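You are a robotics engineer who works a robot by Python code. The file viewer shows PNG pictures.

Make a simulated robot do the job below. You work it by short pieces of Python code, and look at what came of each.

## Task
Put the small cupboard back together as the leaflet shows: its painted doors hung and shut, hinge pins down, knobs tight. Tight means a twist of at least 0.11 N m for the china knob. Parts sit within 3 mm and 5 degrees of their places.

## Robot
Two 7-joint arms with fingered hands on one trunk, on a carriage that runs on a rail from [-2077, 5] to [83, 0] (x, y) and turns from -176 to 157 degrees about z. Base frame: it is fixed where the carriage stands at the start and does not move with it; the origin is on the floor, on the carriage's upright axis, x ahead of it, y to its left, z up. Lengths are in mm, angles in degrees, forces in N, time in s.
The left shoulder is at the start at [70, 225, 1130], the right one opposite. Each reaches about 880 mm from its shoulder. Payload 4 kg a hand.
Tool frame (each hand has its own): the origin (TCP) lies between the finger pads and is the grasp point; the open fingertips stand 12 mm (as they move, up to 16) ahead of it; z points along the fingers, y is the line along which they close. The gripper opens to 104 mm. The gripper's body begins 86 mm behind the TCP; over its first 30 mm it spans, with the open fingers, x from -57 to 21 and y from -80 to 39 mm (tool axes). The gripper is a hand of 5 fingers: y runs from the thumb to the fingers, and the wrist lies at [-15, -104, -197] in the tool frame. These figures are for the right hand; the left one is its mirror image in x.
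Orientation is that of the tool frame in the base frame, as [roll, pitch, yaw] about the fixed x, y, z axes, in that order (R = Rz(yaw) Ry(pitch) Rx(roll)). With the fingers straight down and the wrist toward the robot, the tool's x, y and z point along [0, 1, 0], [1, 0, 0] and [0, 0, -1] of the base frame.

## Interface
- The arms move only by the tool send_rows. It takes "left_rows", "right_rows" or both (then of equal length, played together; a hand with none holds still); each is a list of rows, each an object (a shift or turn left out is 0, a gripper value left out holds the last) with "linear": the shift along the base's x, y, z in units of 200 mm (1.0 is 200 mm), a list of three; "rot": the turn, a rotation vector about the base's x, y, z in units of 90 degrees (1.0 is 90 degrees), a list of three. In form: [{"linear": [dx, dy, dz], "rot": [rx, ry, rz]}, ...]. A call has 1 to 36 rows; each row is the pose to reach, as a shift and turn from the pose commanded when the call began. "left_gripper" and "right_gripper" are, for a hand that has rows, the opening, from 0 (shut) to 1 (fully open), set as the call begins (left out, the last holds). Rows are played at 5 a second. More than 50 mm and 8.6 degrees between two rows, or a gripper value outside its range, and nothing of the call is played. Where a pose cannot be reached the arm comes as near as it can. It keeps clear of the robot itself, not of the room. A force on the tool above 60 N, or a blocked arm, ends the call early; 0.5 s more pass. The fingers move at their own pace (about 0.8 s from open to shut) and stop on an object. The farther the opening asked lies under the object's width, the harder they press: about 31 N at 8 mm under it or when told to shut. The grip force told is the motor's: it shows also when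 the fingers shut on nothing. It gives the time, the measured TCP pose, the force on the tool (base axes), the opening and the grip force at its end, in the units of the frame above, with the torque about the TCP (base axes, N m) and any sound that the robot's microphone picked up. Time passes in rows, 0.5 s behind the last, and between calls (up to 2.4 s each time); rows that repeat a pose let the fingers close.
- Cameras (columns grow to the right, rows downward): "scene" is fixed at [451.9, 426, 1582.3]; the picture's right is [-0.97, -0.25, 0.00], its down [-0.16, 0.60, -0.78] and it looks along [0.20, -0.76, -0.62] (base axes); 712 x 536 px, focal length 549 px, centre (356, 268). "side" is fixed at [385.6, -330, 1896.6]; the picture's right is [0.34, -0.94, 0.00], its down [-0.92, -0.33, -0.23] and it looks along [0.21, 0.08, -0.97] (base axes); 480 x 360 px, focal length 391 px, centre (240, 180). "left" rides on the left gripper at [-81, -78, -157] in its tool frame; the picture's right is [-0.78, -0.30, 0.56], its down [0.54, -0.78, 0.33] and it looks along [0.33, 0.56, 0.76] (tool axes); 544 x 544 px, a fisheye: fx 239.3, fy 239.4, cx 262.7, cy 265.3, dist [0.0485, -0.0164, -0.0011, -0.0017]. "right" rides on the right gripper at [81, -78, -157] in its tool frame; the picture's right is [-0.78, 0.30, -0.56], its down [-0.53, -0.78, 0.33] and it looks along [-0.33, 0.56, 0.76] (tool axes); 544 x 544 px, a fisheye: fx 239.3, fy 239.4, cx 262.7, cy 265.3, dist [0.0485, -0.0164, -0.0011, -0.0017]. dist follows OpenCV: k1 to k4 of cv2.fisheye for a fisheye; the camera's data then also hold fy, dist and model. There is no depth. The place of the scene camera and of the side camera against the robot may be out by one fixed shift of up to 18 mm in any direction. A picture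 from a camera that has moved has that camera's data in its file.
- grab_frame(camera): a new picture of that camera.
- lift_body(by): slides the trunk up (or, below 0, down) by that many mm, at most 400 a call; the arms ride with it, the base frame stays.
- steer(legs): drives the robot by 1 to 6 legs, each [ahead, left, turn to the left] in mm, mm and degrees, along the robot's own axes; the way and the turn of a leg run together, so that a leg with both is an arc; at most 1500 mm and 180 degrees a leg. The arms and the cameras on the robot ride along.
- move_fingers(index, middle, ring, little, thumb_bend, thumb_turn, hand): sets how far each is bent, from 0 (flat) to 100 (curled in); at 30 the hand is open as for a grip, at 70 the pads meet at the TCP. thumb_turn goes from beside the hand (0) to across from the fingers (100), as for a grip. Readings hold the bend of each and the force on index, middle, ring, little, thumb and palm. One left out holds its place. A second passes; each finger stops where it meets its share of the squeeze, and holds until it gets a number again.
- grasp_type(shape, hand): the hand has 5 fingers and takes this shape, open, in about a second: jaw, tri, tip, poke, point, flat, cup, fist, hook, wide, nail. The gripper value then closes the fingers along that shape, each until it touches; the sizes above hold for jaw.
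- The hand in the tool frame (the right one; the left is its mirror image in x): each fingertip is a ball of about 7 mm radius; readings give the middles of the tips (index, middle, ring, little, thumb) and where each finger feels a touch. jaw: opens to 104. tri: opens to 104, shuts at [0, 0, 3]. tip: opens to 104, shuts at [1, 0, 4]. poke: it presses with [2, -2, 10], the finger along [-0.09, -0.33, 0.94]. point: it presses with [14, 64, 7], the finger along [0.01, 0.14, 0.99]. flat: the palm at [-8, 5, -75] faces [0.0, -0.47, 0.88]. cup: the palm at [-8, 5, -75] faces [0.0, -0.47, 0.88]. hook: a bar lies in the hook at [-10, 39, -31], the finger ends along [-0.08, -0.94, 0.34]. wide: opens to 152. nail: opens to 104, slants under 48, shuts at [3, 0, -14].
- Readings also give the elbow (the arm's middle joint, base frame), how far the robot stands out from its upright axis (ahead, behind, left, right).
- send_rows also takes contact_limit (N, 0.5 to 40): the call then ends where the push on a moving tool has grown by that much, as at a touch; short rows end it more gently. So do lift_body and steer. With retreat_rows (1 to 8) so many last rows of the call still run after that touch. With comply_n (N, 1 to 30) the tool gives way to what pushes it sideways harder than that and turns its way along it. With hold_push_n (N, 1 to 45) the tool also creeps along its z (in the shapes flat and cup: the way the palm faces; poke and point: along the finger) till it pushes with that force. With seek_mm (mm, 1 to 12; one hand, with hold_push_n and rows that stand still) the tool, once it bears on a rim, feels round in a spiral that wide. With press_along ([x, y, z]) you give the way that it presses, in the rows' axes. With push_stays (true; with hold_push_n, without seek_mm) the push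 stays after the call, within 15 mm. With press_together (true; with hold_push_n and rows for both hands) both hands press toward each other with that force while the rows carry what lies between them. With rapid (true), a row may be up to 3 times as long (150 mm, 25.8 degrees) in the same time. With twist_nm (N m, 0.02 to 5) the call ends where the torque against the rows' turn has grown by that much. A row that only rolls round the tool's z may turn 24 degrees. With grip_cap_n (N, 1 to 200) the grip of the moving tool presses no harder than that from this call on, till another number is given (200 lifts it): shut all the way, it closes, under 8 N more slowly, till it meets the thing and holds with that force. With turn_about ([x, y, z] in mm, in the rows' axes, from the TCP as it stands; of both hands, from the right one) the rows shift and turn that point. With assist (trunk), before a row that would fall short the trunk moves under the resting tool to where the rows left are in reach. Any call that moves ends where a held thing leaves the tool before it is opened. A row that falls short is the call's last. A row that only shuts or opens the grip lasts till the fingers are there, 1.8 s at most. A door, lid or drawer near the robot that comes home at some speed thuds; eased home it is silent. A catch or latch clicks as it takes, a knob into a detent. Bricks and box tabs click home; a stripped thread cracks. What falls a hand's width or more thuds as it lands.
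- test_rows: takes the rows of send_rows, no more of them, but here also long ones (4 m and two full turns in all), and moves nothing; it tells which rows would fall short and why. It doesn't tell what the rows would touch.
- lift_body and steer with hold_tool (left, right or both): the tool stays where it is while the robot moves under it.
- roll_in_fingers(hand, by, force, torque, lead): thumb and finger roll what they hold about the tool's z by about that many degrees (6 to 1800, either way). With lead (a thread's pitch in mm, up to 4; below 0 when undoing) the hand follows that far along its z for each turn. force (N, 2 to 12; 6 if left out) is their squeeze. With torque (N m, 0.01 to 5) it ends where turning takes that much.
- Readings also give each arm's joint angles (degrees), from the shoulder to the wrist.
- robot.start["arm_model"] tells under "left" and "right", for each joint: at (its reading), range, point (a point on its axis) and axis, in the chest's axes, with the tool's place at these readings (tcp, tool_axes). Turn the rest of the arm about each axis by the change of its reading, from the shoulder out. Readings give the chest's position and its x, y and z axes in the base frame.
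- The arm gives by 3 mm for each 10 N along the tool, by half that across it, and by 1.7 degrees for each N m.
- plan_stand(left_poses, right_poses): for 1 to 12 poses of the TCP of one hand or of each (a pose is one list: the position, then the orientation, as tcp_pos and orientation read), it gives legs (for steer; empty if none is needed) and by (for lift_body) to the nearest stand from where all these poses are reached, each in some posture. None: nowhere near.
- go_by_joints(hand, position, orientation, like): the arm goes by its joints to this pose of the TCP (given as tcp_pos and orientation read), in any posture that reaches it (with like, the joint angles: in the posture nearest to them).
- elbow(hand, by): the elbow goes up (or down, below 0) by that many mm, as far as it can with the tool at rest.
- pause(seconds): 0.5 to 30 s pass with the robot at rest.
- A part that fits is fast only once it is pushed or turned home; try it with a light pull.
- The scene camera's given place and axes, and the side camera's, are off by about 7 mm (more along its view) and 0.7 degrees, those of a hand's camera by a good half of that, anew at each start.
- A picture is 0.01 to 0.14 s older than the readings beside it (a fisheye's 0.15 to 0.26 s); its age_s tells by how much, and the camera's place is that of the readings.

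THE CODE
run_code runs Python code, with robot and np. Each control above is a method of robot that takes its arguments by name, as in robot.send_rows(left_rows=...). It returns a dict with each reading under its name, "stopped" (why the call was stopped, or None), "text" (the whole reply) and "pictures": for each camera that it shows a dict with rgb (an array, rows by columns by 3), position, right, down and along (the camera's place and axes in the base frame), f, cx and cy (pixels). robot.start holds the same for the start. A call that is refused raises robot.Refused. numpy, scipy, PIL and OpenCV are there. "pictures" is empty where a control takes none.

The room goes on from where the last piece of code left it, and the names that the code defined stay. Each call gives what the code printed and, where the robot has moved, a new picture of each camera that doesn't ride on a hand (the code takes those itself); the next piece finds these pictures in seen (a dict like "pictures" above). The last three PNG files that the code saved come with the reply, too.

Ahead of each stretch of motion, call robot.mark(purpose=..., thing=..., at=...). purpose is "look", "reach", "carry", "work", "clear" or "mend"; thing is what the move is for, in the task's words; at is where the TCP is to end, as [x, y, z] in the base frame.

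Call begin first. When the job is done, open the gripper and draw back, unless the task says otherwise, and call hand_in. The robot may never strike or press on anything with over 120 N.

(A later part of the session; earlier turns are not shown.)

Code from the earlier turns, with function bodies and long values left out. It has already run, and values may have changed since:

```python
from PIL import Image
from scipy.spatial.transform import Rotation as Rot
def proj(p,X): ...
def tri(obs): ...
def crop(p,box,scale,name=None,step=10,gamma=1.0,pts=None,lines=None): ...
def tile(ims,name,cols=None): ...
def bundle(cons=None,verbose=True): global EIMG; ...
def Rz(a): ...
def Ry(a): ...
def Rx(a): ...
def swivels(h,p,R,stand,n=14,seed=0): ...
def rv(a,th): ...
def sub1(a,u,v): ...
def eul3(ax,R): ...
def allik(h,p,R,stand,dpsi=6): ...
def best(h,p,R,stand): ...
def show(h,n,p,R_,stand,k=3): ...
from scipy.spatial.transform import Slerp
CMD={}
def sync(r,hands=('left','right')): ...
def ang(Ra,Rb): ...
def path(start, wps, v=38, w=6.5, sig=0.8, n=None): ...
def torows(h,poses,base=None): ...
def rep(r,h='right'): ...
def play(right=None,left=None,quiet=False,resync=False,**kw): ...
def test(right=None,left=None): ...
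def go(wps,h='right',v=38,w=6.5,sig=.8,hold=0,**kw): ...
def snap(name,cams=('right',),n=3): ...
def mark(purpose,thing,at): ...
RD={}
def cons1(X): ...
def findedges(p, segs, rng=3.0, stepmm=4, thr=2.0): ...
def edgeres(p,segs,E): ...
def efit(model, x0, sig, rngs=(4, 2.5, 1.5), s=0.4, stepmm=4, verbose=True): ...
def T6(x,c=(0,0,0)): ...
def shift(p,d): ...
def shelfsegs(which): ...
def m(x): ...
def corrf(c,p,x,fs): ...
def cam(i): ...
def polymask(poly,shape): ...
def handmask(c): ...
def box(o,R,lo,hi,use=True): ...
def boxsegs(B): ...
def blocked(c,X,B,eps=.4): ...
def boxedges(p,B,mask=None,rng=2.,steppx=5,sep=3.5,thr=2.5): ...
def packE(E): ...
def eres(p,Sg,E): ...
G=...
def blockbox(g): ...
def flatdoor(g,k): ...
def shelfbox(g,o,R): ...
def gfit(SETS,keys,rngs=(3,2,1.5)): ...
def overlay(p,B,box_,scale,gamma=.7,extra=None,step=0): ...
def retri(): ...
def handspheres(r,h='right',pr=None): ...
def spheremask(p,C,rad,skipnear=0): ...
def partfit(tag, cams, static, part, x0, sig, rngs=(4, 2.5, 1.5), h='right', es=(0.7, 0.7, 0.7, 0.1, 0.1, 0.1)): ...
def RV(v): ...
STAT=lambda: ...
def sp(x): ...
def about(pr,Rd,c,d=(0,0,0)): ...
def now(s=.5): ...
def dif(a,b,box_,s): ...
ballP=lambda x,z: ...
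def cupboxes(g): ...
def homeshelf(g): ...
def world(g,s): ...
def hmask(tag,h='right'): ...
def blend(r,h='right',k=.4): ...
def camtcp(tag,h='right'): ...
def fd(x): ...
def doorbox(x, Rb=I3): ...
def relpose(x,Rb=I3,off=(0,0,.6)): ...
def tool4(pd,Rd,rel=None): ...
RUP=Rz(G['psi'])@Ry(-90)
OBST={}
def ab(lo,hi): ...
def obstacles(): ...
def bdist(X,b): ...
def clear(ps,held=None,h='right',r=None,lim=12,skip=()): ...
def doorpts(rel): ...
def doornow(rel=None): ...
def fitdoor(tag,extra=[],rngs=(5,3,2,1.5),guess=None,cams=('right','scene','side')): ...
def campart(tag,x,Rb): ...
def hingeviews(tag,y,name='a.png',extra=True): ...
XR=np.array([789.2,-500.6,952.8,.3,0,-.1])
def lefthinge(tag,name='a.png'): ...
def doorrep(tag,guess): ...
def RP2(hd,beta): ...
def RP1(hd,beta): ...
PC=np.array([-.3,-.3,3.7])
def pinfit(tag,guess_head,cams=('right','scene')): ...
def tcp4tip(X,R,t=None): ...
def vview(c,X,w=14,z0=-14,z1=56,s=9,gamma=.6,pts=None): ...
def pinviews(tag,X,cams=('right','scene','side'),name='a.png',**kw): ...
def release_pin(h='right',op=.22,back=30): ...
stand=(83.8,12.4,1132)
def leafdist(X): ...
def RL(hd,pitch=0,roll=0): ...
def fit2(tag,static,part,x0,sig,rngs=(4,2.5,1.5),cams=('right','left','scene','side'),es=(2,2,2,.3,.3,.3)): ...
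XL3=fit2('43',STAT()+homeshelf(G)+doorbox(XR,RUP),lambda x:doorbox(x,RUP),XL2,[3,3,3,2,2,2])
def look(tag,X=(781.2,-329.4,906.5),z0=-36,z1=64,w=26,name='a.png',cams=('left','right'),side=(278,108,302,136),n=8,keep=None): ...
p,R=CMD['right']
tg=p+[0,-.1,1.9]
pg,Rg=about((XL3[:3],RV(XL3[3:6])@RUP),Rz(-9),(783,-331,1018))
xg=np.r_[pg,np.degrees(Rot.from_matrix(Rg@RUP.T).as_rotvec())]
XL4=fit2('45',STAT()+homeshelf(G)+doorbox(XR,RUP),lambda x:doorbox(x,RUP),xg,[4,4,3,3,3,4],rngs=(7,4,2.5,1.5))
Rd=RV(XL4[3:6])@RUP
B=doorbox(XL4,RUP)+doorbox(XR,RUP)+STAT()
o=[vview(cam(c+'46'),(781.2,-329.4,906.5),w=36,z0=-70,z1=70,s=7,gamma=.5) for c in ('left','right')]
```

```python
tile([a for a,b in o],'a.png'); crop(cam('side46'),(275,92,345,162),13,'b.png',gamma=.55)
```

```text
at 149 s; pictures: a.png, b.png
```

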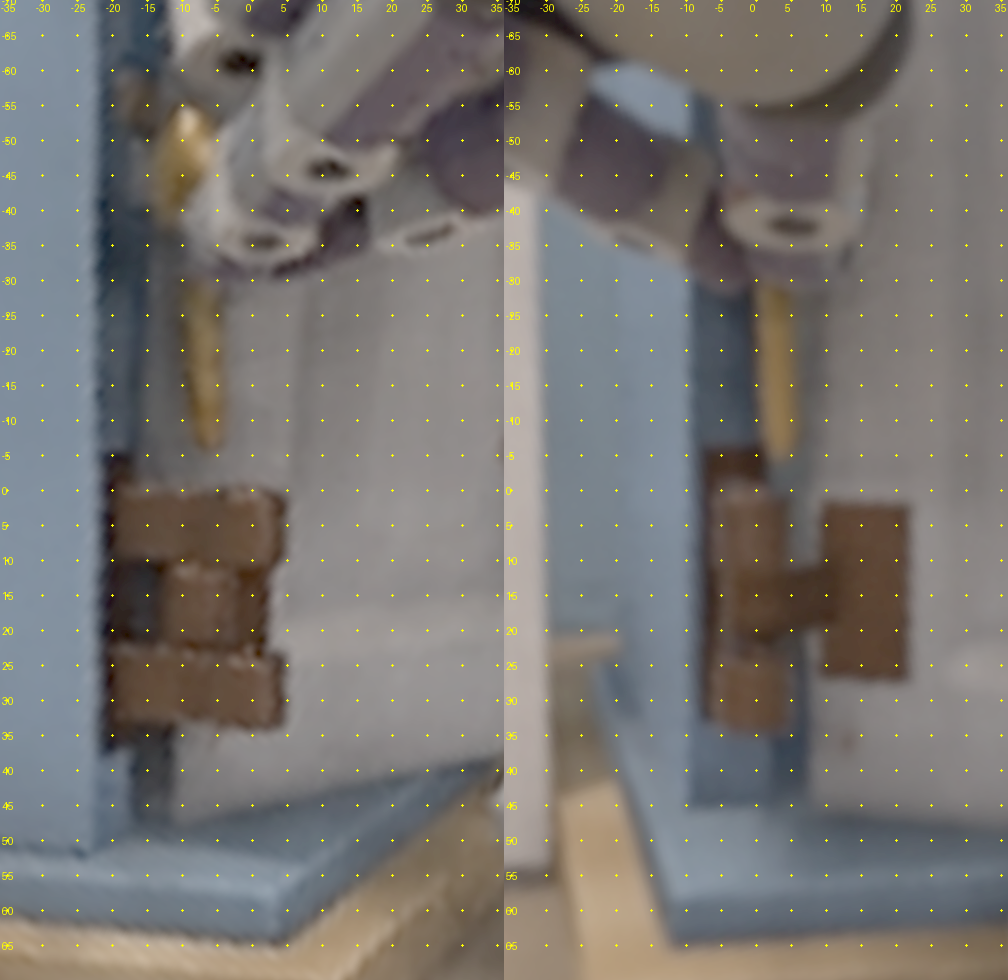

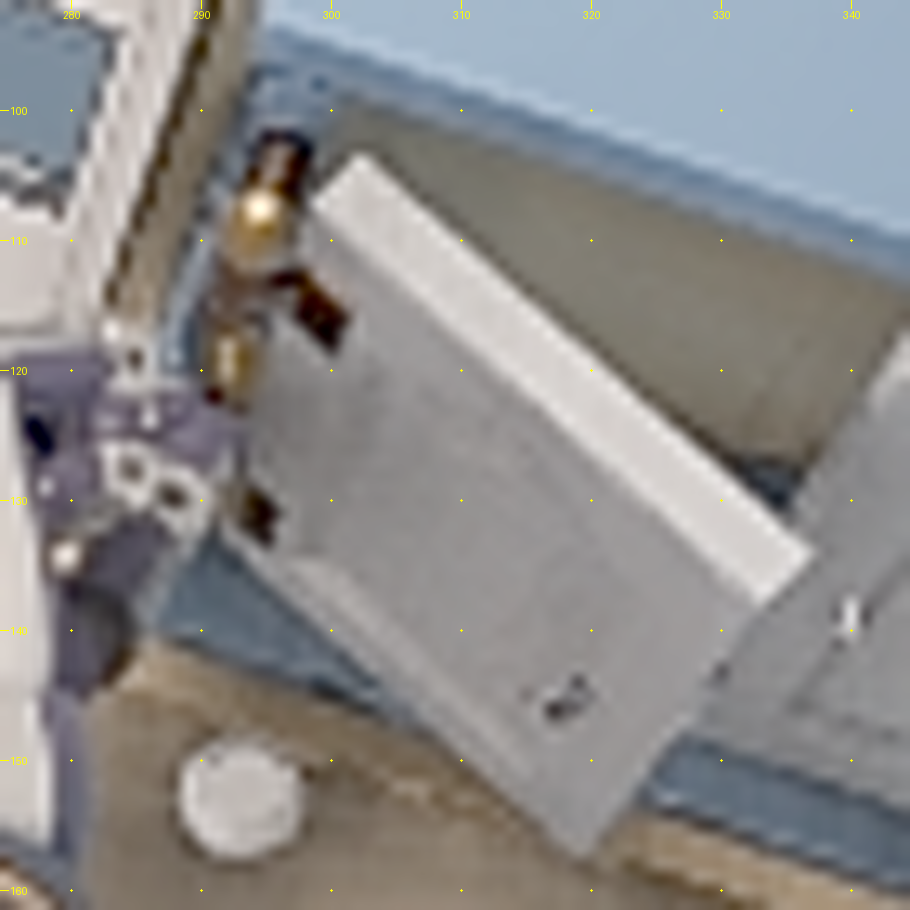

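```python
def look(tag,X=(781.2,-329.4,906.5),z0=-36,z1=64,w=26,name='a.png',cams=('left','right'),side=(278,108,302,136),n=6,keep=None,t=.5):
    r=now(t); RD[tag]=r; snap(tag,tuple(cams)+('side',),n=2); snap(tag,tuple(cams)+('side',),n=n)
    if keep:
        for c in cams:
            if c+keep in EIMG: EIMG[c+tag]=EIMG[c+keep]
    print('F',r['right_mean force'],'tcp',r['right_tcp_pos'],'w',r['right_grip_width'],'ff',r['right_finger forces'],'bend',r['right_bend'],'tips',r['right_fingertips'][0],r['right_fingertips'][4],r.get('right_touch'))
    o=[vview(cam(c+tag),X,w=w,z0=z0,z1=z1,s=10,gamma=.55) for c in cams]
    tile([a for a,b in o]+([crop(cam('side'+tag),side,20,step=2,gamma=.6)] if side else []),name); print([b[:2].round(2).tolist() for a,b in o])
look('47',keep='45',t=1.0)
```

```text
F [-0.16, -0.02, -0.27] tcp [778.8, -329.4, 946.0] w 0.0 ff [0.0, 0.0, 0.0, 0.1, 0.1, 0.1] bend [70.0, 100.0, 100.0, 100.0, 70.0, 100.0] tips [1.7, 4.1, 3.6] [-1.3, -5.8, 3.0] None
[[-0.94, -0.33], [-0.19, -0.98]]
at 150 s; pictures: scene, side, a.png
```

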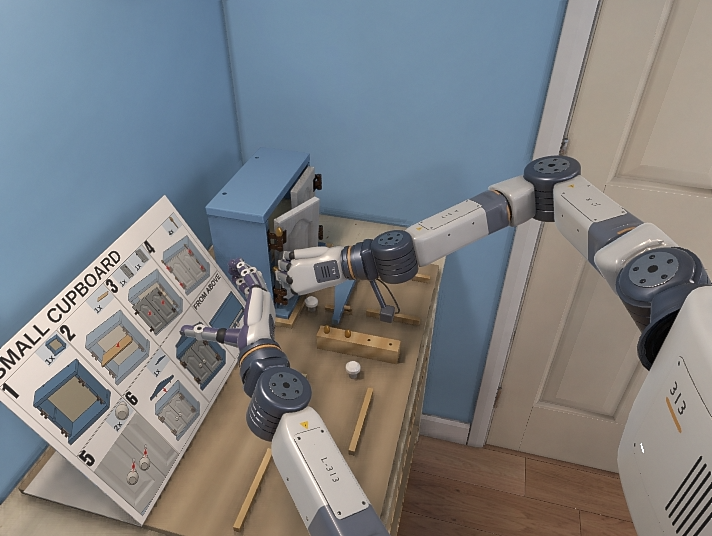

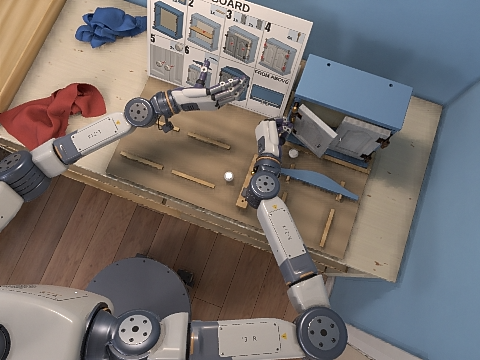

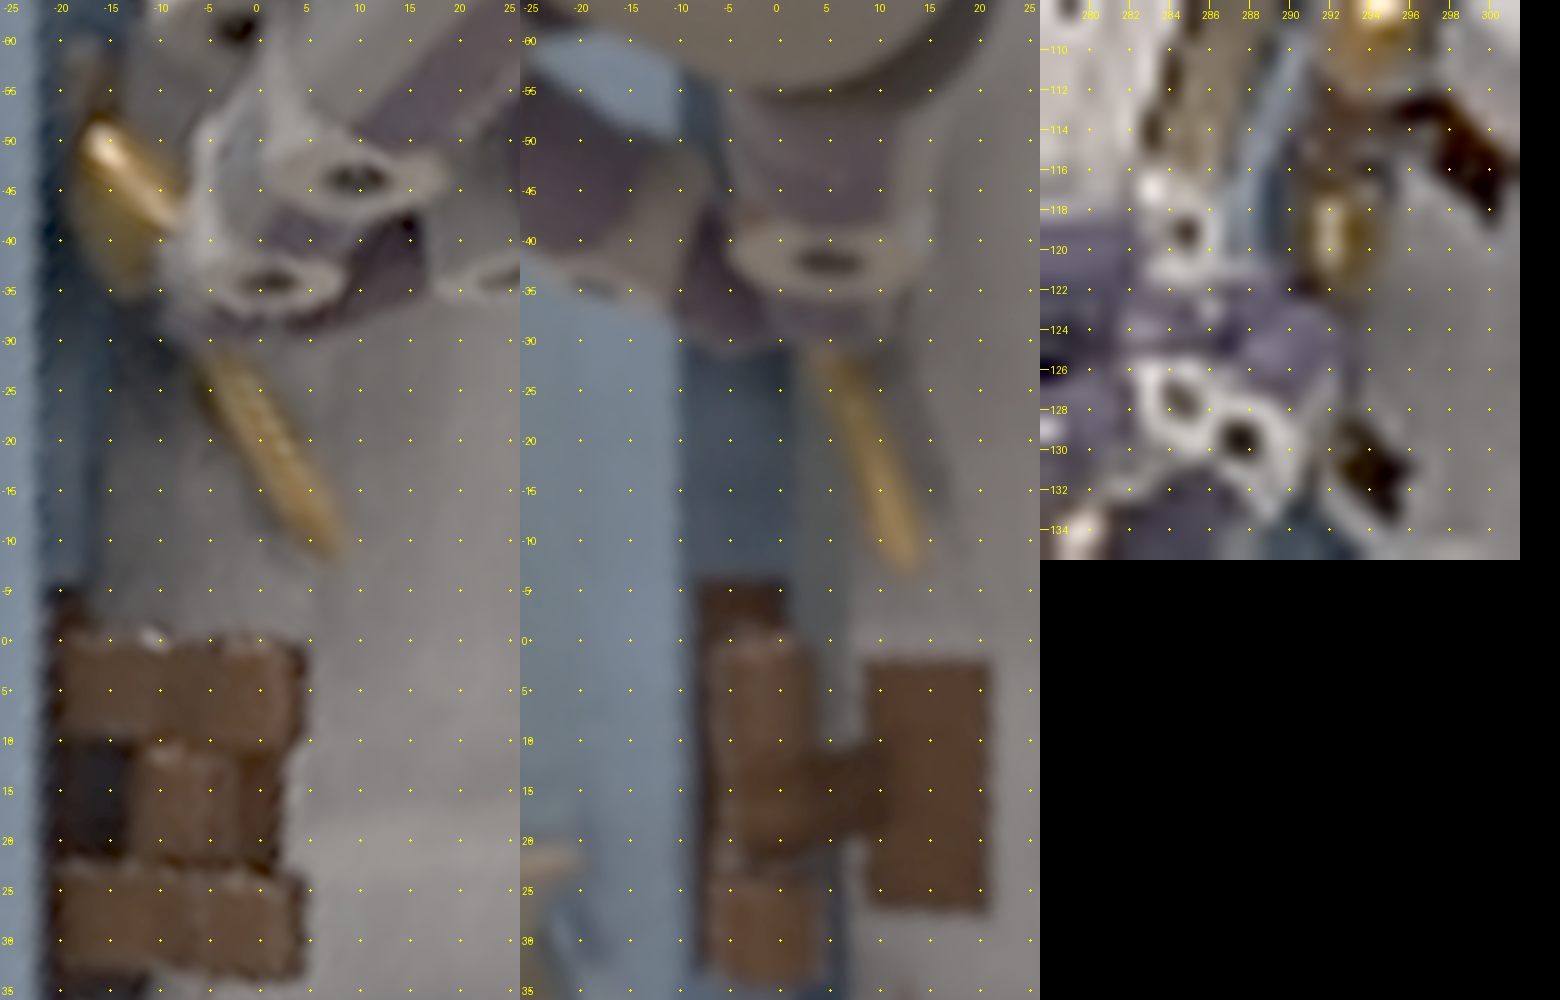

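```python
p,R=CMD['right']; ci=p+R@[1.8,3.6,3.8]
tg=about((p,R),Rz(12),ci,(.8,0,0))
ps=[about((p,R),Rz(12*s),ci,(.8*min(1,2*s),0,0)) for s in (1-np.cos(np.linspace(0,np.pi,11)[1:]))/2]
mark('mend','hinge pin',tg[0])
r=play(ps)
look('48',keep='45')
```

```text
t=151.1 right stopped: stopped in row 2 (right hand): the held thing left the tool; the commanded pose is now the measured one tcp [ 778.8 -329.4  946. ] cmd [ 778.8 -329.4  946. ] rot err [0. 0. 0.] F [-0.7, -0.1, 0.1] M [-0.02, 0.0, -0.01] w 0.0 gf 8.0
   q [51.8, 81.7, -65.7, 111.8, 3.0, -35.0, 16.2] elbow [326.2, -520.5, 1095.2] ff [0.0, 0.0, 0.0, 0.0, 0.0, 0.0] tips [[1.7, 4.1, 3.6], [-8.6, -2.1, -59.3], [-24.9, -4.0, -65.0], [-37.0, -5.4, -70.3], [-1.3, -5.8, 3.0]]
    right joints allow a turn about the tool's z of: [170.0, -140.0] | stopped in row 2 (right hand): the held thing left the tool; the commanded pose is now the measured one
F [0.08, 0.59, -0.25] tcp [778.8, -329.3, 946.0] w 0.0 ff [0.0, 0.0, 0.0, 0.0, 0.0, 0.1] bend [70.0, 100.0, 100.0, 100.0, 70.0, 100.0] tips [1.7, 4.1, 3.6] [-1.3, -5.8, 3.0] None
[[-0.94, -0.33], [-0.19, -0.98]]
at 152 s; pictures: scene, side, a.png
```

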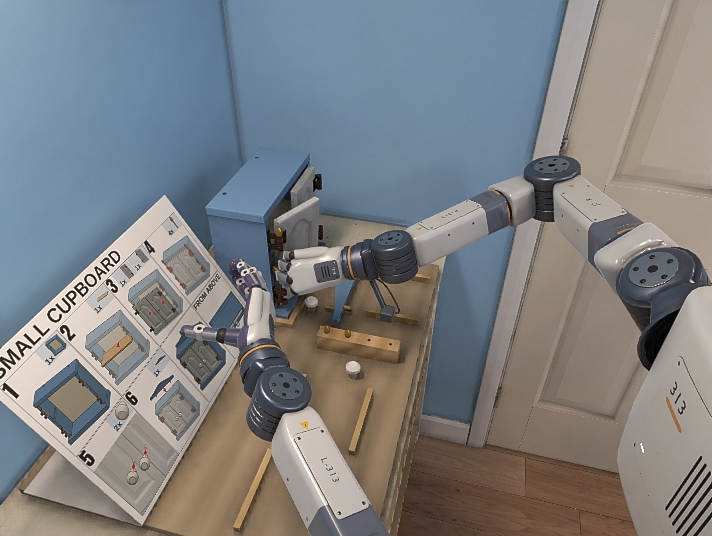

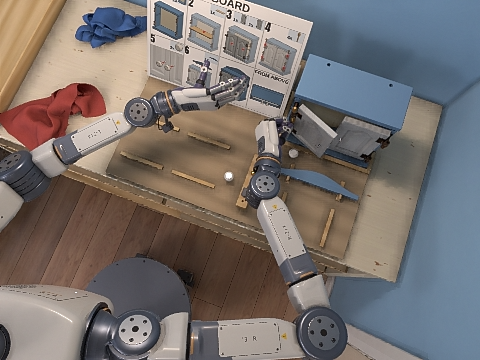

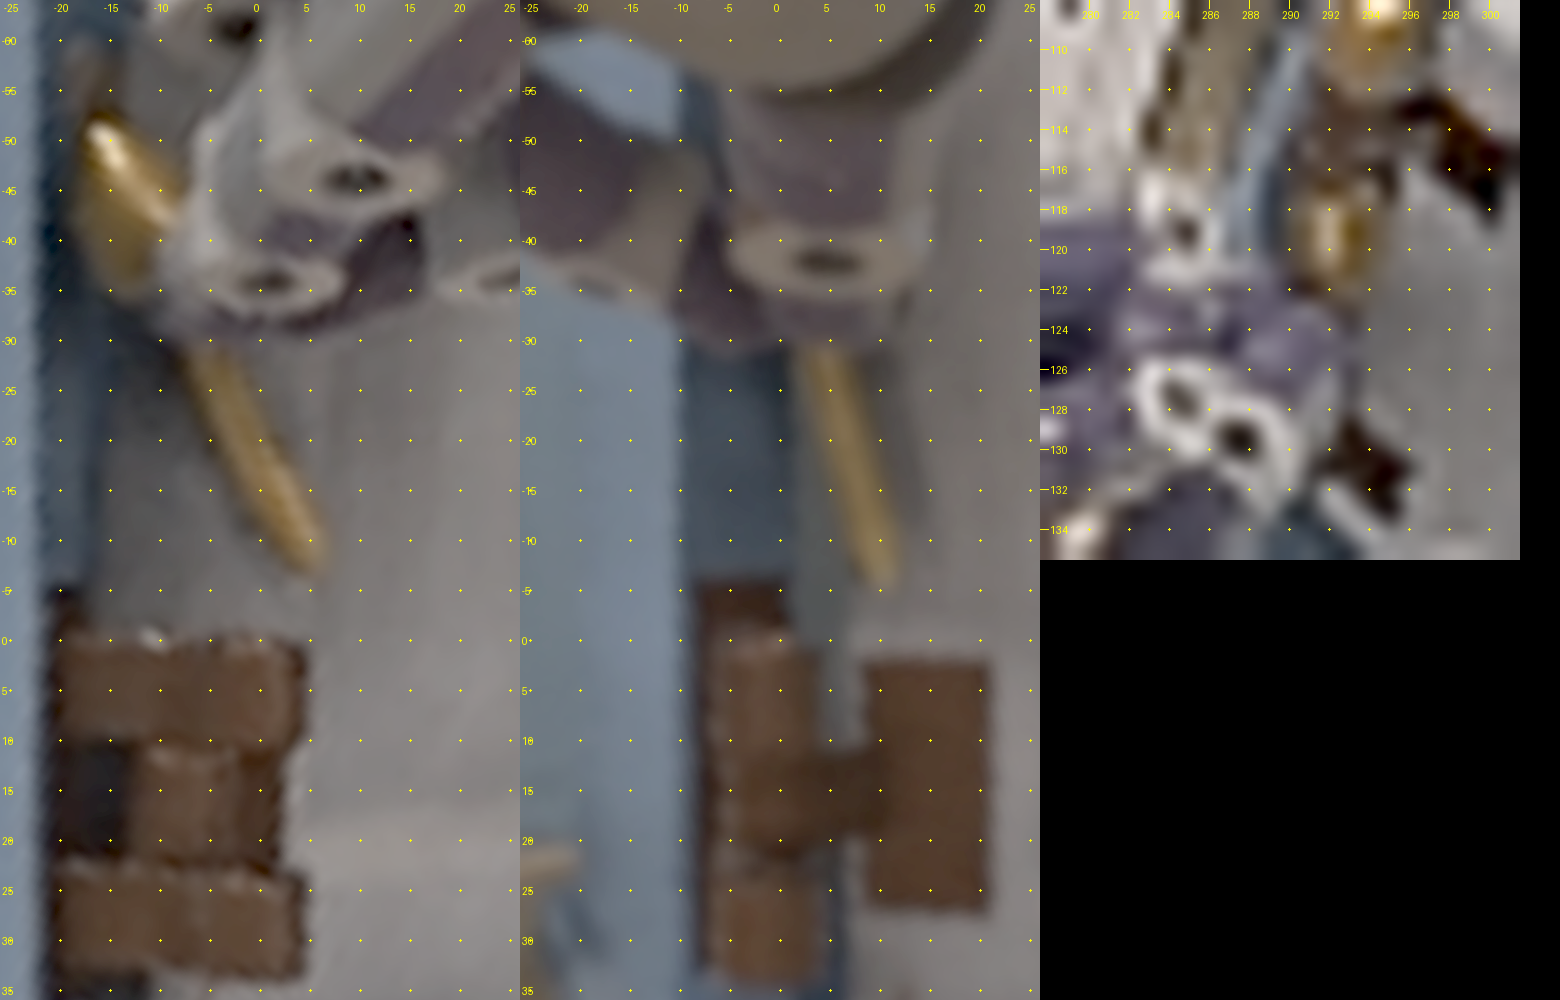

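```python
p,R=CMD['right']; ci=p+R@[1.8,3.6,3.8]
tg=about((p,R),Rz(12),ci,(.6,0,0))
ps=[about((p,R),Rz(12*s),ci,(.6*min(1,2*s),0,0)) for s in (1-np.cos(np.linspace(0,np.pi,11)[1:]))/2]
mark('mend','hinge pin',tg[0])
r=play(ps)
look('49',keep='45')
```

```text
t=154.0 right stopped: None tcp [ 777.8 -330.1  947.1] cmd [ 779.8 -330.3  946. ] rot err [0.  0.1 0. ] F [-0.3, -0.8, 0.3] M [0.01, -0.02, -0.04] w 0.0 gf 7.3
   q [51.4, 85.6, -66.4, 107.7, 4.9, -15.9, 12.5] elbow [307.3, -527.6, 1109.5] ff [0.0, 0.1, 0.0, 0.0, 0.0, 0.0] tips [[1.7, 4.1, 3.6], [-8.6, -2.1, -59.3], [-24.9, -4.0, -65.0], [-37.0, -5.4, -70.3], [-1.3, -5.8, 3.0]]
    right joints allow a turn about the tool's z of: [0.0, 0.0]
F [-0.15, -0.18, -0.03] tcp [777.8, -330.3, 947.0] w 0.0 ff [0.1, 0.1, 0.0, 0.1, 0.0, 0.1] bend [70.0, 100.0, 100.0, 100.0, 70.0, 100.0] tips [1.7, 4.1, 3.6] [-1.3, -5.8, 3.0] None
[[-0.94, -0.33], [0.02, -1.0]]
at 155 s; pictures: scene, side, a.png
```

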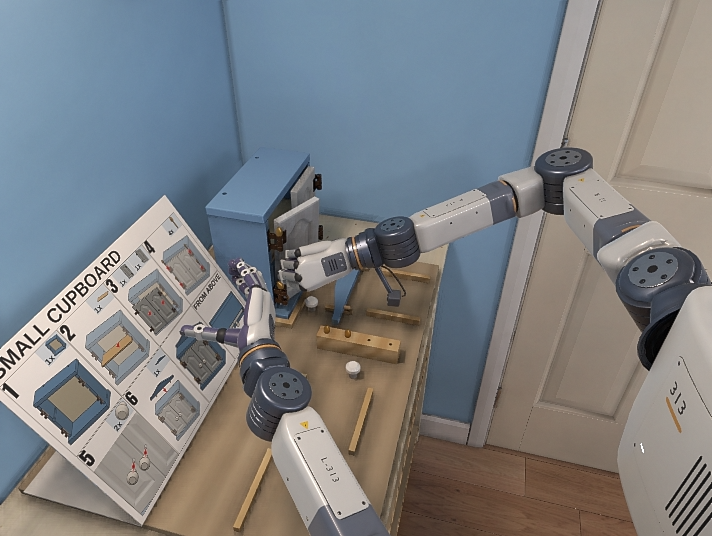

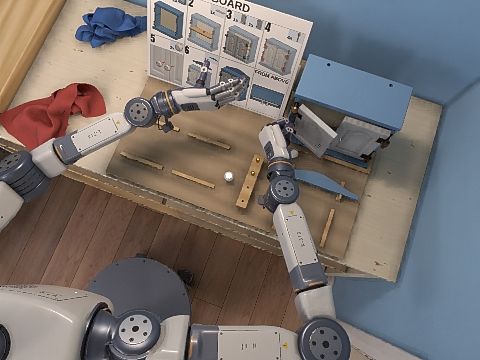

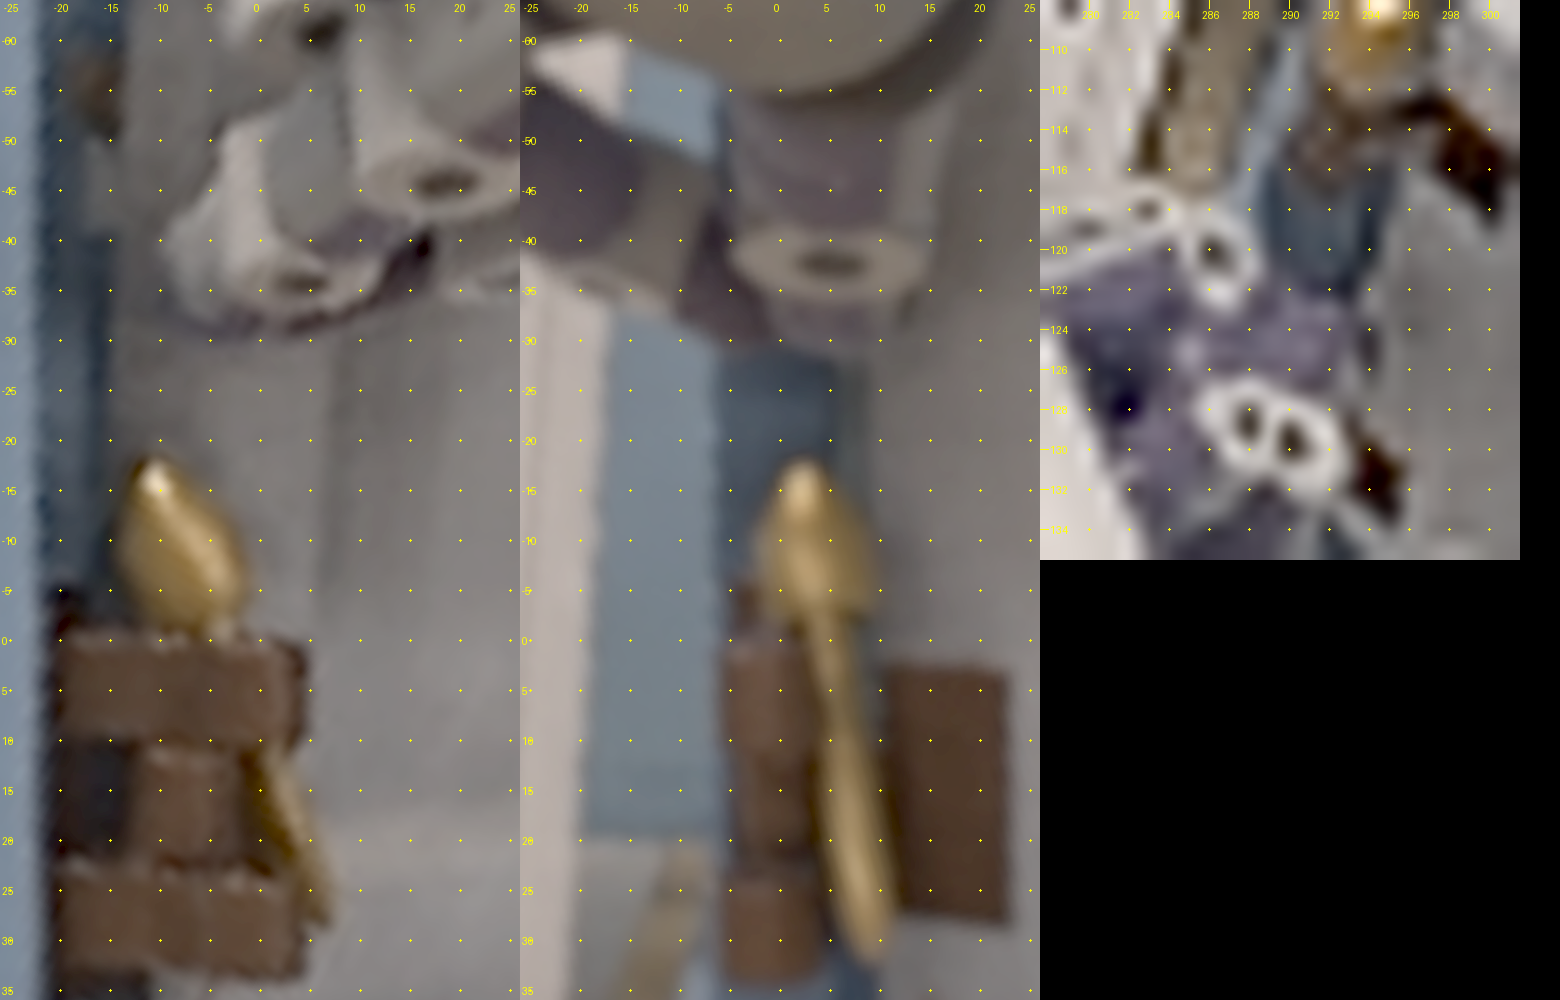

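```python
snap('49',('scene',),n=8)
XL5=fit2('49',STAT()+homeshelf(G)+doorbox(XR,RUP),lambda x:doorbox(x,RUP),XL4,[4,4,3,3,3,4],rngs=(4,2.5,1.5))
def xy2(tag,ll,lr,X=(781.2,-329.4,906.5),zl=None,zr=None,cams=('left','right')):
    # point from the lateral (and height) readings in two vviews
    obs=[]
    for c,l,z in zip(cams,(ll,lr),(zl,zr)):
        cc=cam(c+tag); v=np.array(X)-cc['position']; v[2]=0; v/=np.linalg.norm(v); ax=np.array([v[1],-v[0],0])
        obs.append((cc,proj(cc,np.array(X)+ax*l+[0,0,-z])[0]))
    return tri(obs)
o=[vview(cam(c+'49'),(781.2,-329.4,906.5),w=24,z0=-40,z1=50,s=11,gamma=.55) for c in ('left','right','scene')]; tile([a for a,b in o],'a.png'); print([b for a,b in o])
OBST['ldoor']=doorbox(XL5-[2,-1,0,0,0,0],RUP)[0]
OBST['hlu']=ab((776,-335,1000),(803,-324,1053)); OBST['hll']=ab((776,-334.7,873),(803,-324.2,906.5))
OBST['leaf']=box((829,-92,834),Ry(28.8),(0,-210,0),(5,210,303))
OBST['pins']=ab((636,-287,866),(688,-275,886))
print(PC, OBST['kB'])
for hd,be,ro in ((-25,33,8),(-25,38,8),(-30,33,8)):
    f=Rz(hd)@[1,0,0.]; R=RV(-f*ro)@RP2(hd,be); p=np.array([790,-333,915.])-R@PC-f*1
    print(hd,be,ro,R[:,1],p); clear([(p,R)],r=RD['38'],lim=15); show('right','g',p,R,stand)
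```

```text
right49 part 121 mad 0.38 static 362 mad 0.18
  left49 part 29 mad 0.28 static 149 mad 0.21
  scene49 part 40 mad 0.18 static 227 mad 0.20
  side49 part 29 mad 0.27 static 95 mad 0.10
  x [ 769.5  -389.61  953.21    0.12   -4.    -23.64] sd [0.19 0.15 0.18 0.11 0.12 0.26] cam [-2.23 -0.26 -0.7  -0.06 -0.18 -0.01  0.83  1.23 -0.97 -0.24 -0.01 -0.07]
[array([-0.94, -0.33,  0.  ]), array([ 0.02, -1.  ,  0.  ]), array([-0.92, -0.4 ,  0.  ])]
[-0.3 -0.3  3.7] (array([0., 0., 0.]), array([[1., 0., 0.],
       [0., 1., 0.],
       [0., 0., 1.]]), array([ 725., -382.,  833.]), array([ 755., -352.,  864.]), False)
-25 33 8 [ 0.42  0.9  -0.14] [ 786.36 -330.71  916.7 ]
1 rows; near: {('hand', 'cup1'): (1.4, 0, 17), ('hand', 'cup8'): (0.3, 0, 17), ('hand', 'cup9'): (13.7, 0, 70), ('hand', 'ldoor'): (-1.6, 0, 83), ('hand', 'hll'): (1.5, 0, 17)}
g          -1 m4 [66, -18, 78, 104, -11, -89, -154] e[478, -53, 1005] | m39 [21, 24, 20, 104, 34, -74, -89] e[356, -321, 852] | m6 [-41, 140, -9, 104, -39, -27, 101] e[429, -380, 1314]
g          1 m4 [86, -19, 99, 104, 156, 83, 8] e[500, -45, 1105] | m30 [17, 65, -13, 104, -133, 45, 129] e[328, -491, 997] | m6 [-41, 140, -9, 104, 141, 27, -79] e[429, -380, 1314]
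-25 38 8 [ 0.42  0.9  -0.14] [ 786.53 -330.74  916.98]
1 rows; near: {('hand', 'cup1'): (1.5, 0, 17), ('hand', 'cup8'): (0.4, 0, 17), ('hand', 'cup9'): (8.1, 0, 70), ('hand', 'ldoor'): (-1.6, 0, 83), ('hand', 'hlu'): (13.0, 0, 71), ('hand', 'hll'): (1.6, 0, 17)}
g          -1 m4 [78, -18, 88, 102, -23, -87, -159] e[496, -50, 1062] | m41 [20, 39, 10, 102, 42, -70, -74] e[352, -392, 891] | m6 [-40, 141, -9, 102, -45, -21, 111] e[427, -378, 1319]
g          1 m4 [78, -18, 88, 102, 157, 87, 21] e[496, -50, 1062] | m37 [26, 70, -24, 102, -127, 45, 132] e[338, -498, 1029] | m6 [-40, 141, -9, 102, 135, 21, -69] e[427, -378, 1319]
-30 33 8 [ 0.5   0.86 -0.14] [ 786.58 -330.4   916.7 ]
1 rows; near: {('hand', 'cup1'): (0.0, 0, 17), ('hand', 'cup8'): (-0.2, 0, 17), ('hand', 'cup9'): (13.9, 0, 70), ('hand', 'ldoor'): (-0.0, 0, 83), ('hand', 'hll'): (1.1, 0, 17)}
g          -1 m4 [57, -18, 67, 105, -7, -85, -141] e[456, -58, 962] | m38 [23, 18, 22, 105, 25, -76, -89] e[364, -286, 845] | m6 [-42, 141, -7, 105, -25, -28, 91] e[432, -376, 1314]
g          1 m4 [96, -19, 111, 105, 152, 73, 1] e[500, -45, 1160] | m22 [20, 64, -16, 105, -141, 49, 137] e[334, -485, 992] | m6 [-42, 141, -7, 105, 155, 28, -89] e[432, -376, 1314]
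at 155 s; pictures: a.png
```

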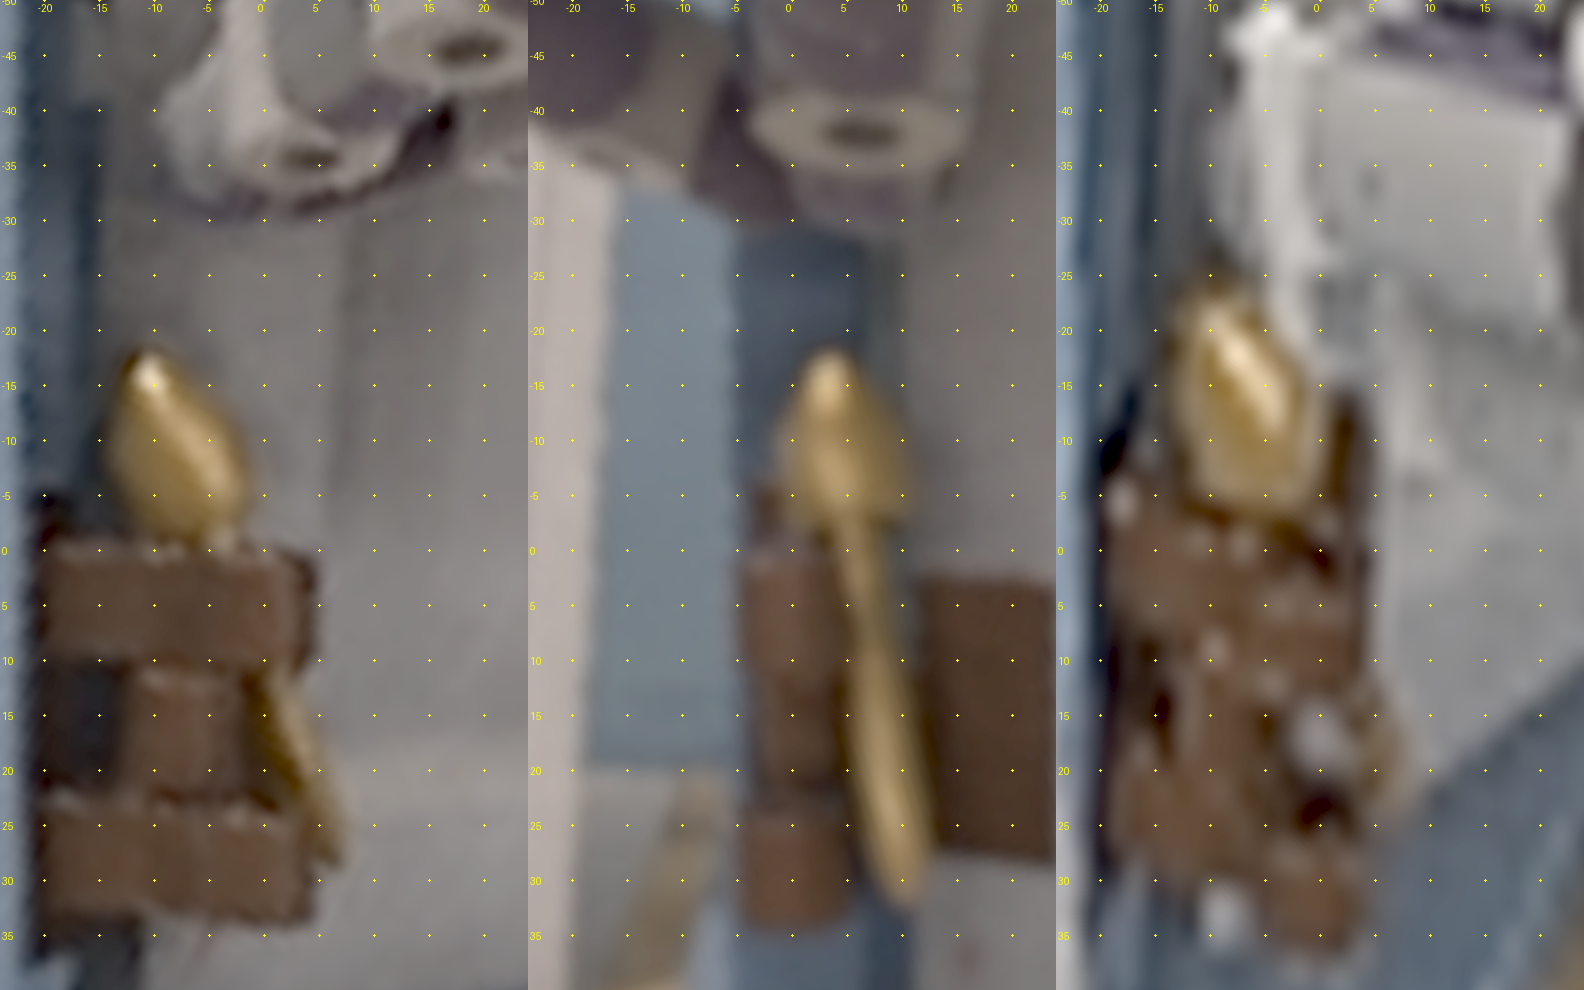

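```python
hd,be,ro=-26,33,8
f=Rz(hd)@[1,0,0.]; RG=RV(-f*ro)@RP2(hd,be); PG=np.array([789.7,-335.5,916.7])-RG@PC
p,R=CMD['right']
pre=PG-f*5+[0,0,3]
ps=path(CMD['right'],[(PG-f*8+[0,0,20],Slerp([0,1],Rot.from_matrix([R,RG]))(.8).as_matrix(),10,4),(pre,RG,6,3)],sig=.7)
clear(ps,r=RD['38'],lim=8)
mark('mend','hinge pin',PG)
r=play(ps,right_gripper=.2)
look('50',keep='49',z0=-40,z1=50)
```

```text
8 rows; near: {('hand', 'cup1'): (3.9, 7, 17), ('hand', 'cup9'): (6.1, 0, 65), ('hand', 'ldoor'): (1.6, 7, 83), ('hand', 'hlu'): (5.8, 0, 65), ('hand', 'cup8'): (2.4, 7, 17), ('hand', 'hll'): (4.4, 7, 17)}
t=156.6 right stopped: None tcp [ 782.1 -331.6  921. ] cmd [ 782.5 -331.4  921.4] rot err [0.2 0.1 0. ] F [0.4, -0.3, -0.1] M [0.0, 0.02, -0.02] w 21.4 gf 0.1
   q [63.0, 80.2, -72.8, 105.3, 42.2, -32.4, -26.0] elbow [335.7, -514.0, 1102.5] ff [0.0, 0.0, 0.0, 0.1, 0.0, 0.0] tips [[0.2, 18.9, 4.0], [-8.6, -3.6, -47.0], [-25.3, -7.0, -56.9], [-37.8, -7.8, -61.8], [0.3, -19.3, 3.0]]
    right joints allow a turn about the tool's z of: [180.0, -120.0]
F [0.43, -0.28, -0.26] tcp [782.2, -331.5, 920.8] w 21.4 ff [0.1, 0.0, 0.0, 0.0, 0.0, 0.1] bend [61.0, 93.0, 95.0, 96.0, 62.0, 100.0] tips [0.2, 18.9, 4.0] [0.3, -19.3, 3.0] None
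[[-0.94, -0.33], [-0.03, -1.0]]
at 157 s; pictures: scene, side, a.png
```

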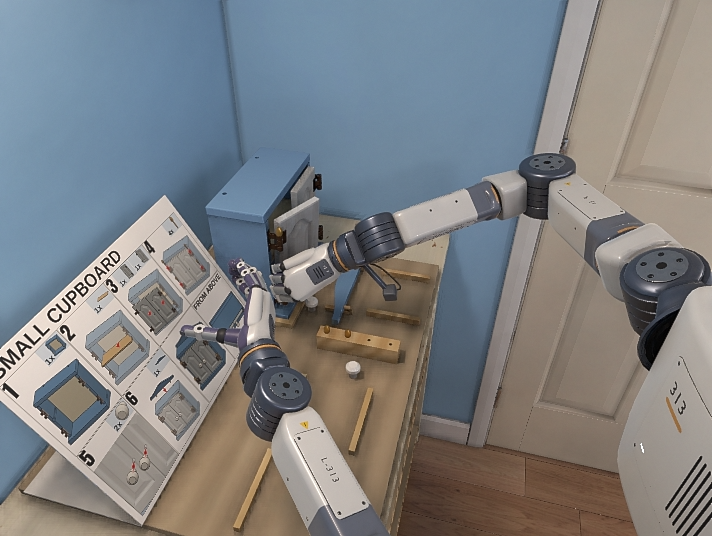

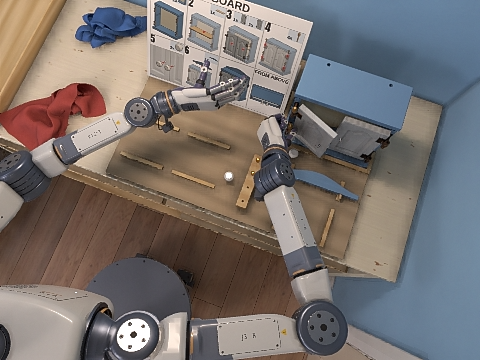

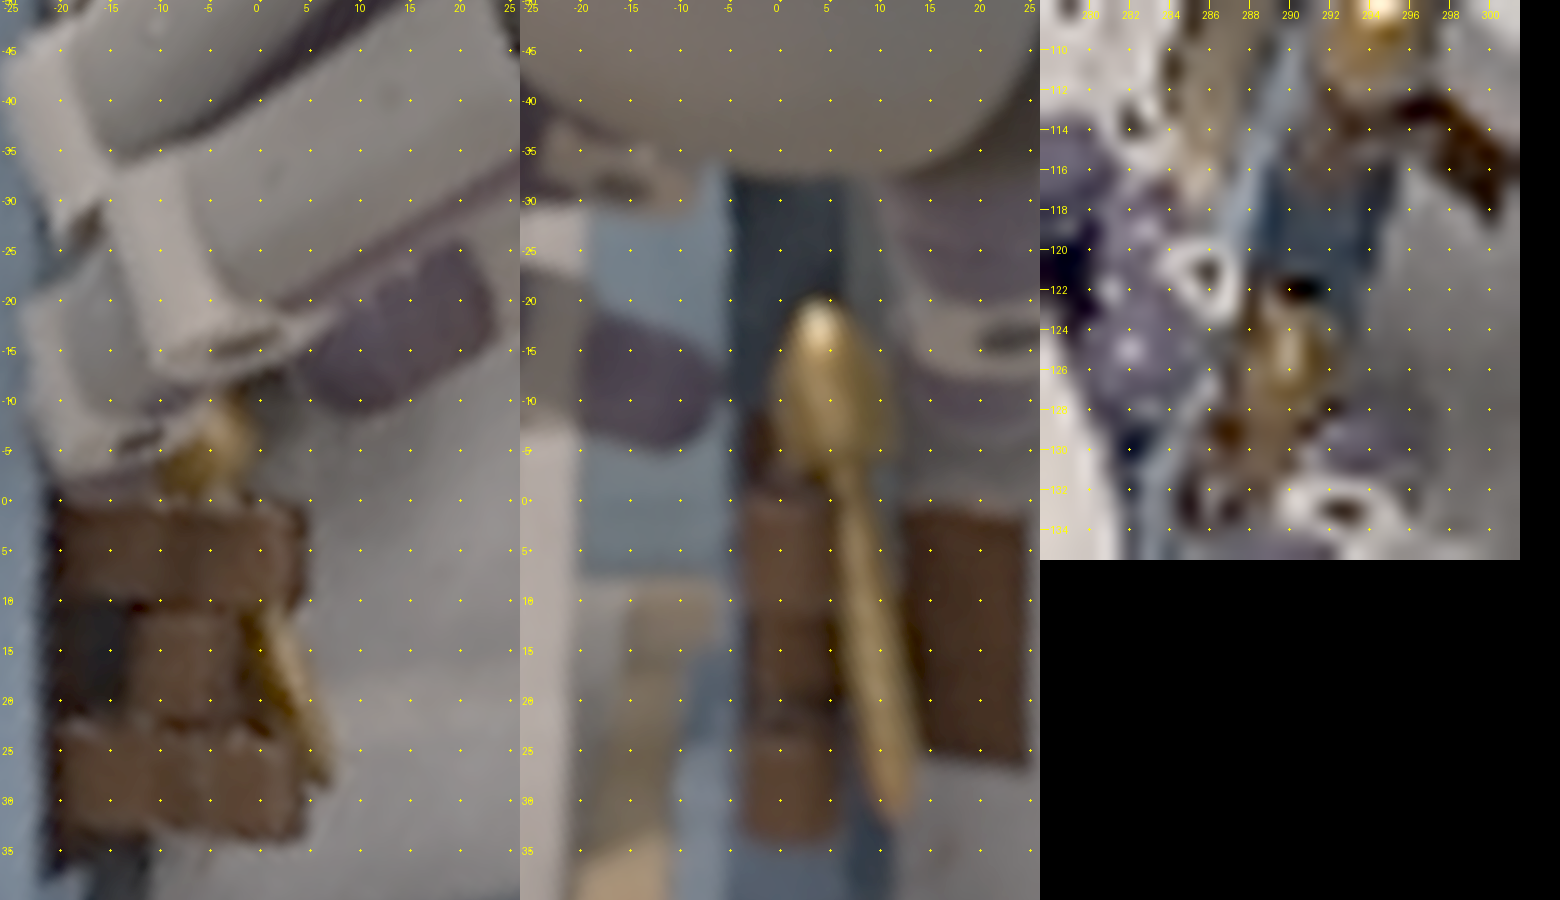

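```python
p,R=CMD['right']; PG=PG+[.3,.1,-.4]
r=play([(p+(PG-p)*k,RG) for k in (.4,.8,1)],quiet=True); print(r['right_ft_force'],r['stopped'])
r=play([(PG,RG)]*3,right_gripper=0,grip_cap_n=8)
look('51',keep='49',z0=-40,z1=50)
```

```text
[-1.6, 0.6, -0.2] None
t=163.7 right stopped: None tcp [ 788.3 -330.2  918. ] cmd [ 787.3 -333.5  918. ] rot err [0.2 0.1 0.2] F [0.3, 3.9, -1.2] M [0.05, 0.04, 0.04] w 7.9 gf 5.0
   q [63.0, 79.4, -72.9, 103.9, 42.7, -31.6, -26.9] elbow [340.4, -511.6, 1097.3] ff [3.9, 0.0, 0.0, 0.0, 0.1, 0.0] tips [[1.3, 13.6, 3.4], [-8.1, -2.6, -54.7], [-25.3, -5.9, -60.8], [-36.1, -7.6, -66.8], [1.0, -2.1, 0.9]]
    right_touch: [[-5.4, 13.8, 11.6], -, -, -, -] | right joints allow a turn about the tool's z of: [180.0, -110.0]
F [0.79, 4.18, -0.95] tcp [788.2, -330.2, 918.0] w 7.9 ff [3.9, 0.0, 0.0, 0.1, 0.2, 0.0] bend [65.0, 97.0, 99.0, 100.0, 73.0, 100.0] tips [1.3, 13.6, 3.4] [1.0, -2.1, 0.9] [[-4.8, 14.3, 10.1], None, None, None, None]
[[-0.94, -0.33], [-0.02, -1.0]]
at 170 s; pictures: scene, side, a.png
```

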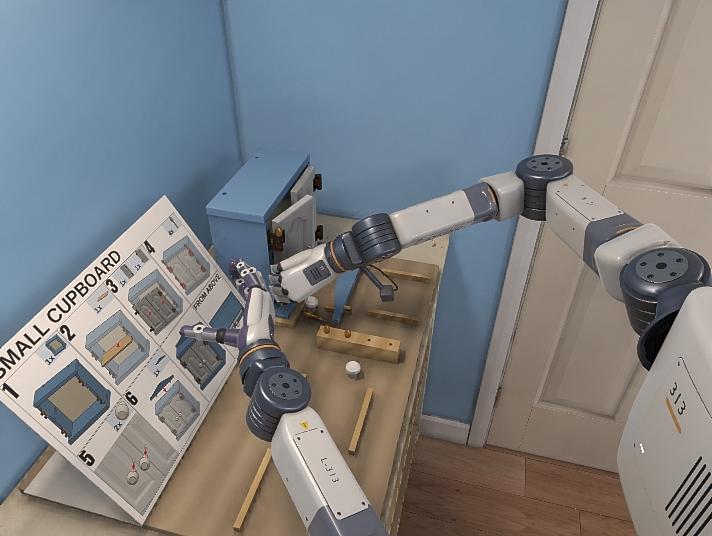

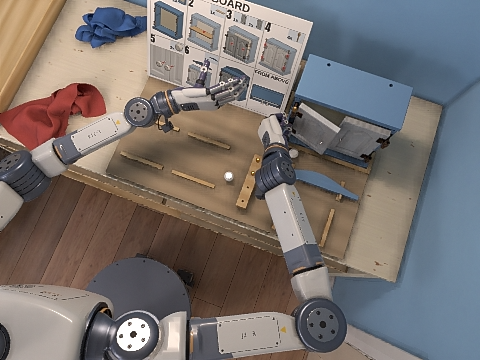

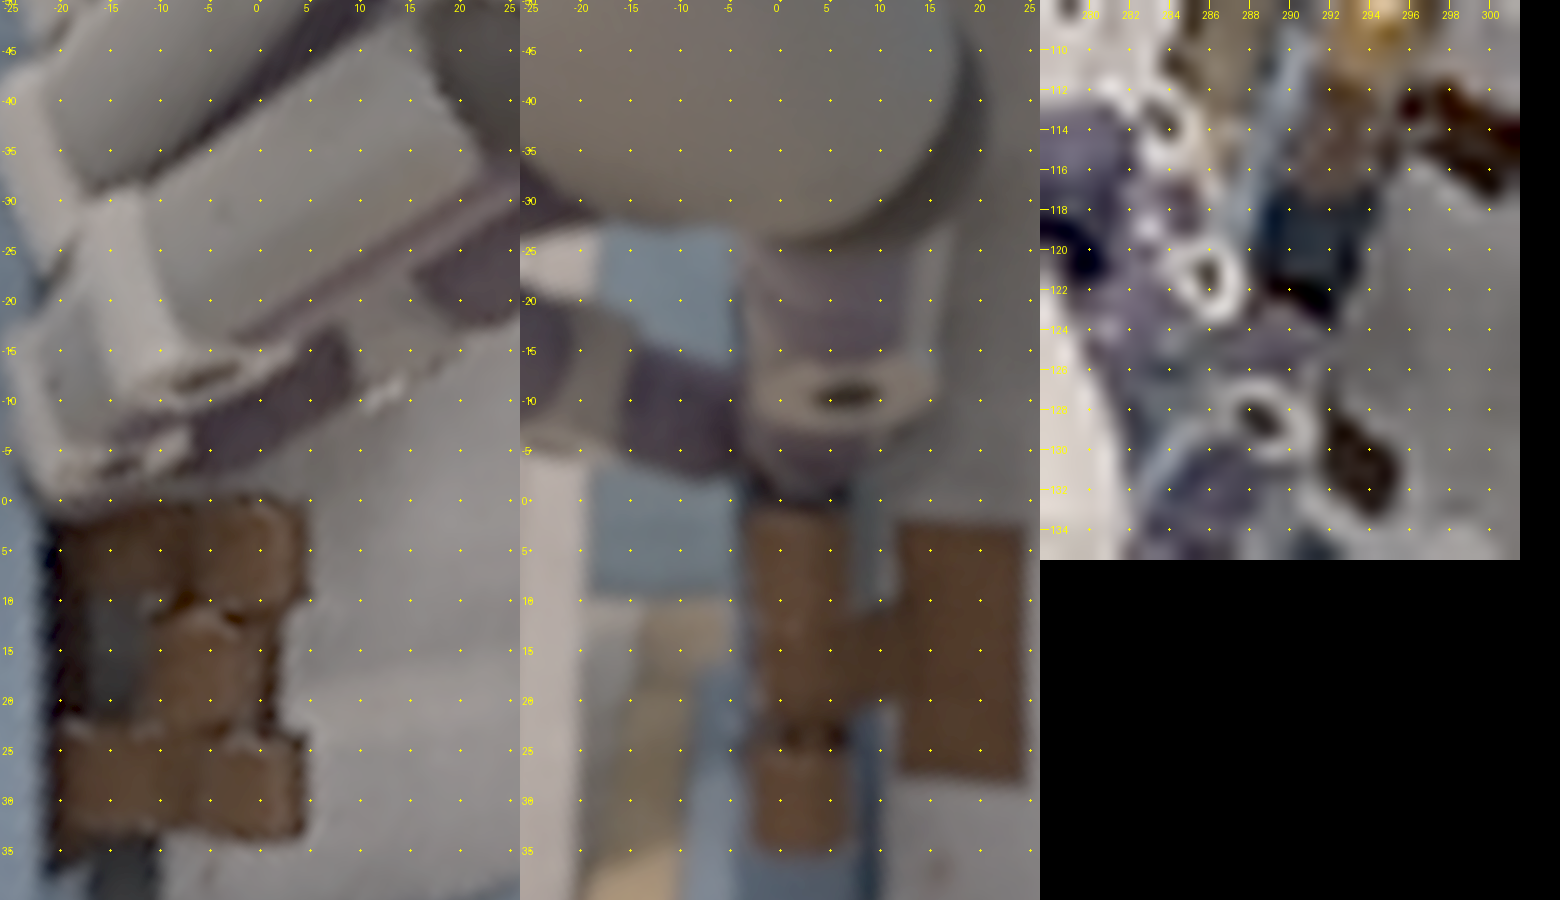

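```python
snap('51',('scene','left','right','side'),n=8)
print(RD['51']['text'][-600:])
crop(cam('scene51'),(270,270,370,360),10,'a.png',gamma=.7)
Image.fromarray(cam('right51')['rgb']).resize((1088,1088),Image.BICUBIC).save('b.png')
crop(cam('left51'),(220,0,420,170),6,'c.png',gamma=.7,step=20)
```

```text
9.0, 100.0, 73.0, 100.0]
right_finger forces: [3.9, 0.0, 0.0, 0.1, 0.2, 0.0]
right_fingertips: [[1.3, 13.6, 3.4], [-8.1, -2.6, -54.7], [-25.3, -5.9, -60.8], [-36.1, -7.6, -66.8], [1.0, -2.1, 0.9]]
right_touch: [[-4.8, 14.3, 10.1], -, -, -, -]
right_joint angles: [63.0, 79.4, -72.9, 103.9, 42.7, -31.6, -26.9]
right_elbow: [340.4, -511.6, 1097.3]
trunk travel left (down, up): [-626.0, 314.0]
robot x, y, heading: [83.8, 0.9, 12.4]
stands out: [725.0, 2353.0, 628.0, 621.0]
chest position: [83.3, 0.9, 1131.3]
chest axes: [[0.9778, 0.2095, -0.0004], [-0.2095, 0.9778, -0.0005], [0.0003, 0.0006, 1.0]]
at 180 s; pictures: a.png, b.png, c.png
```

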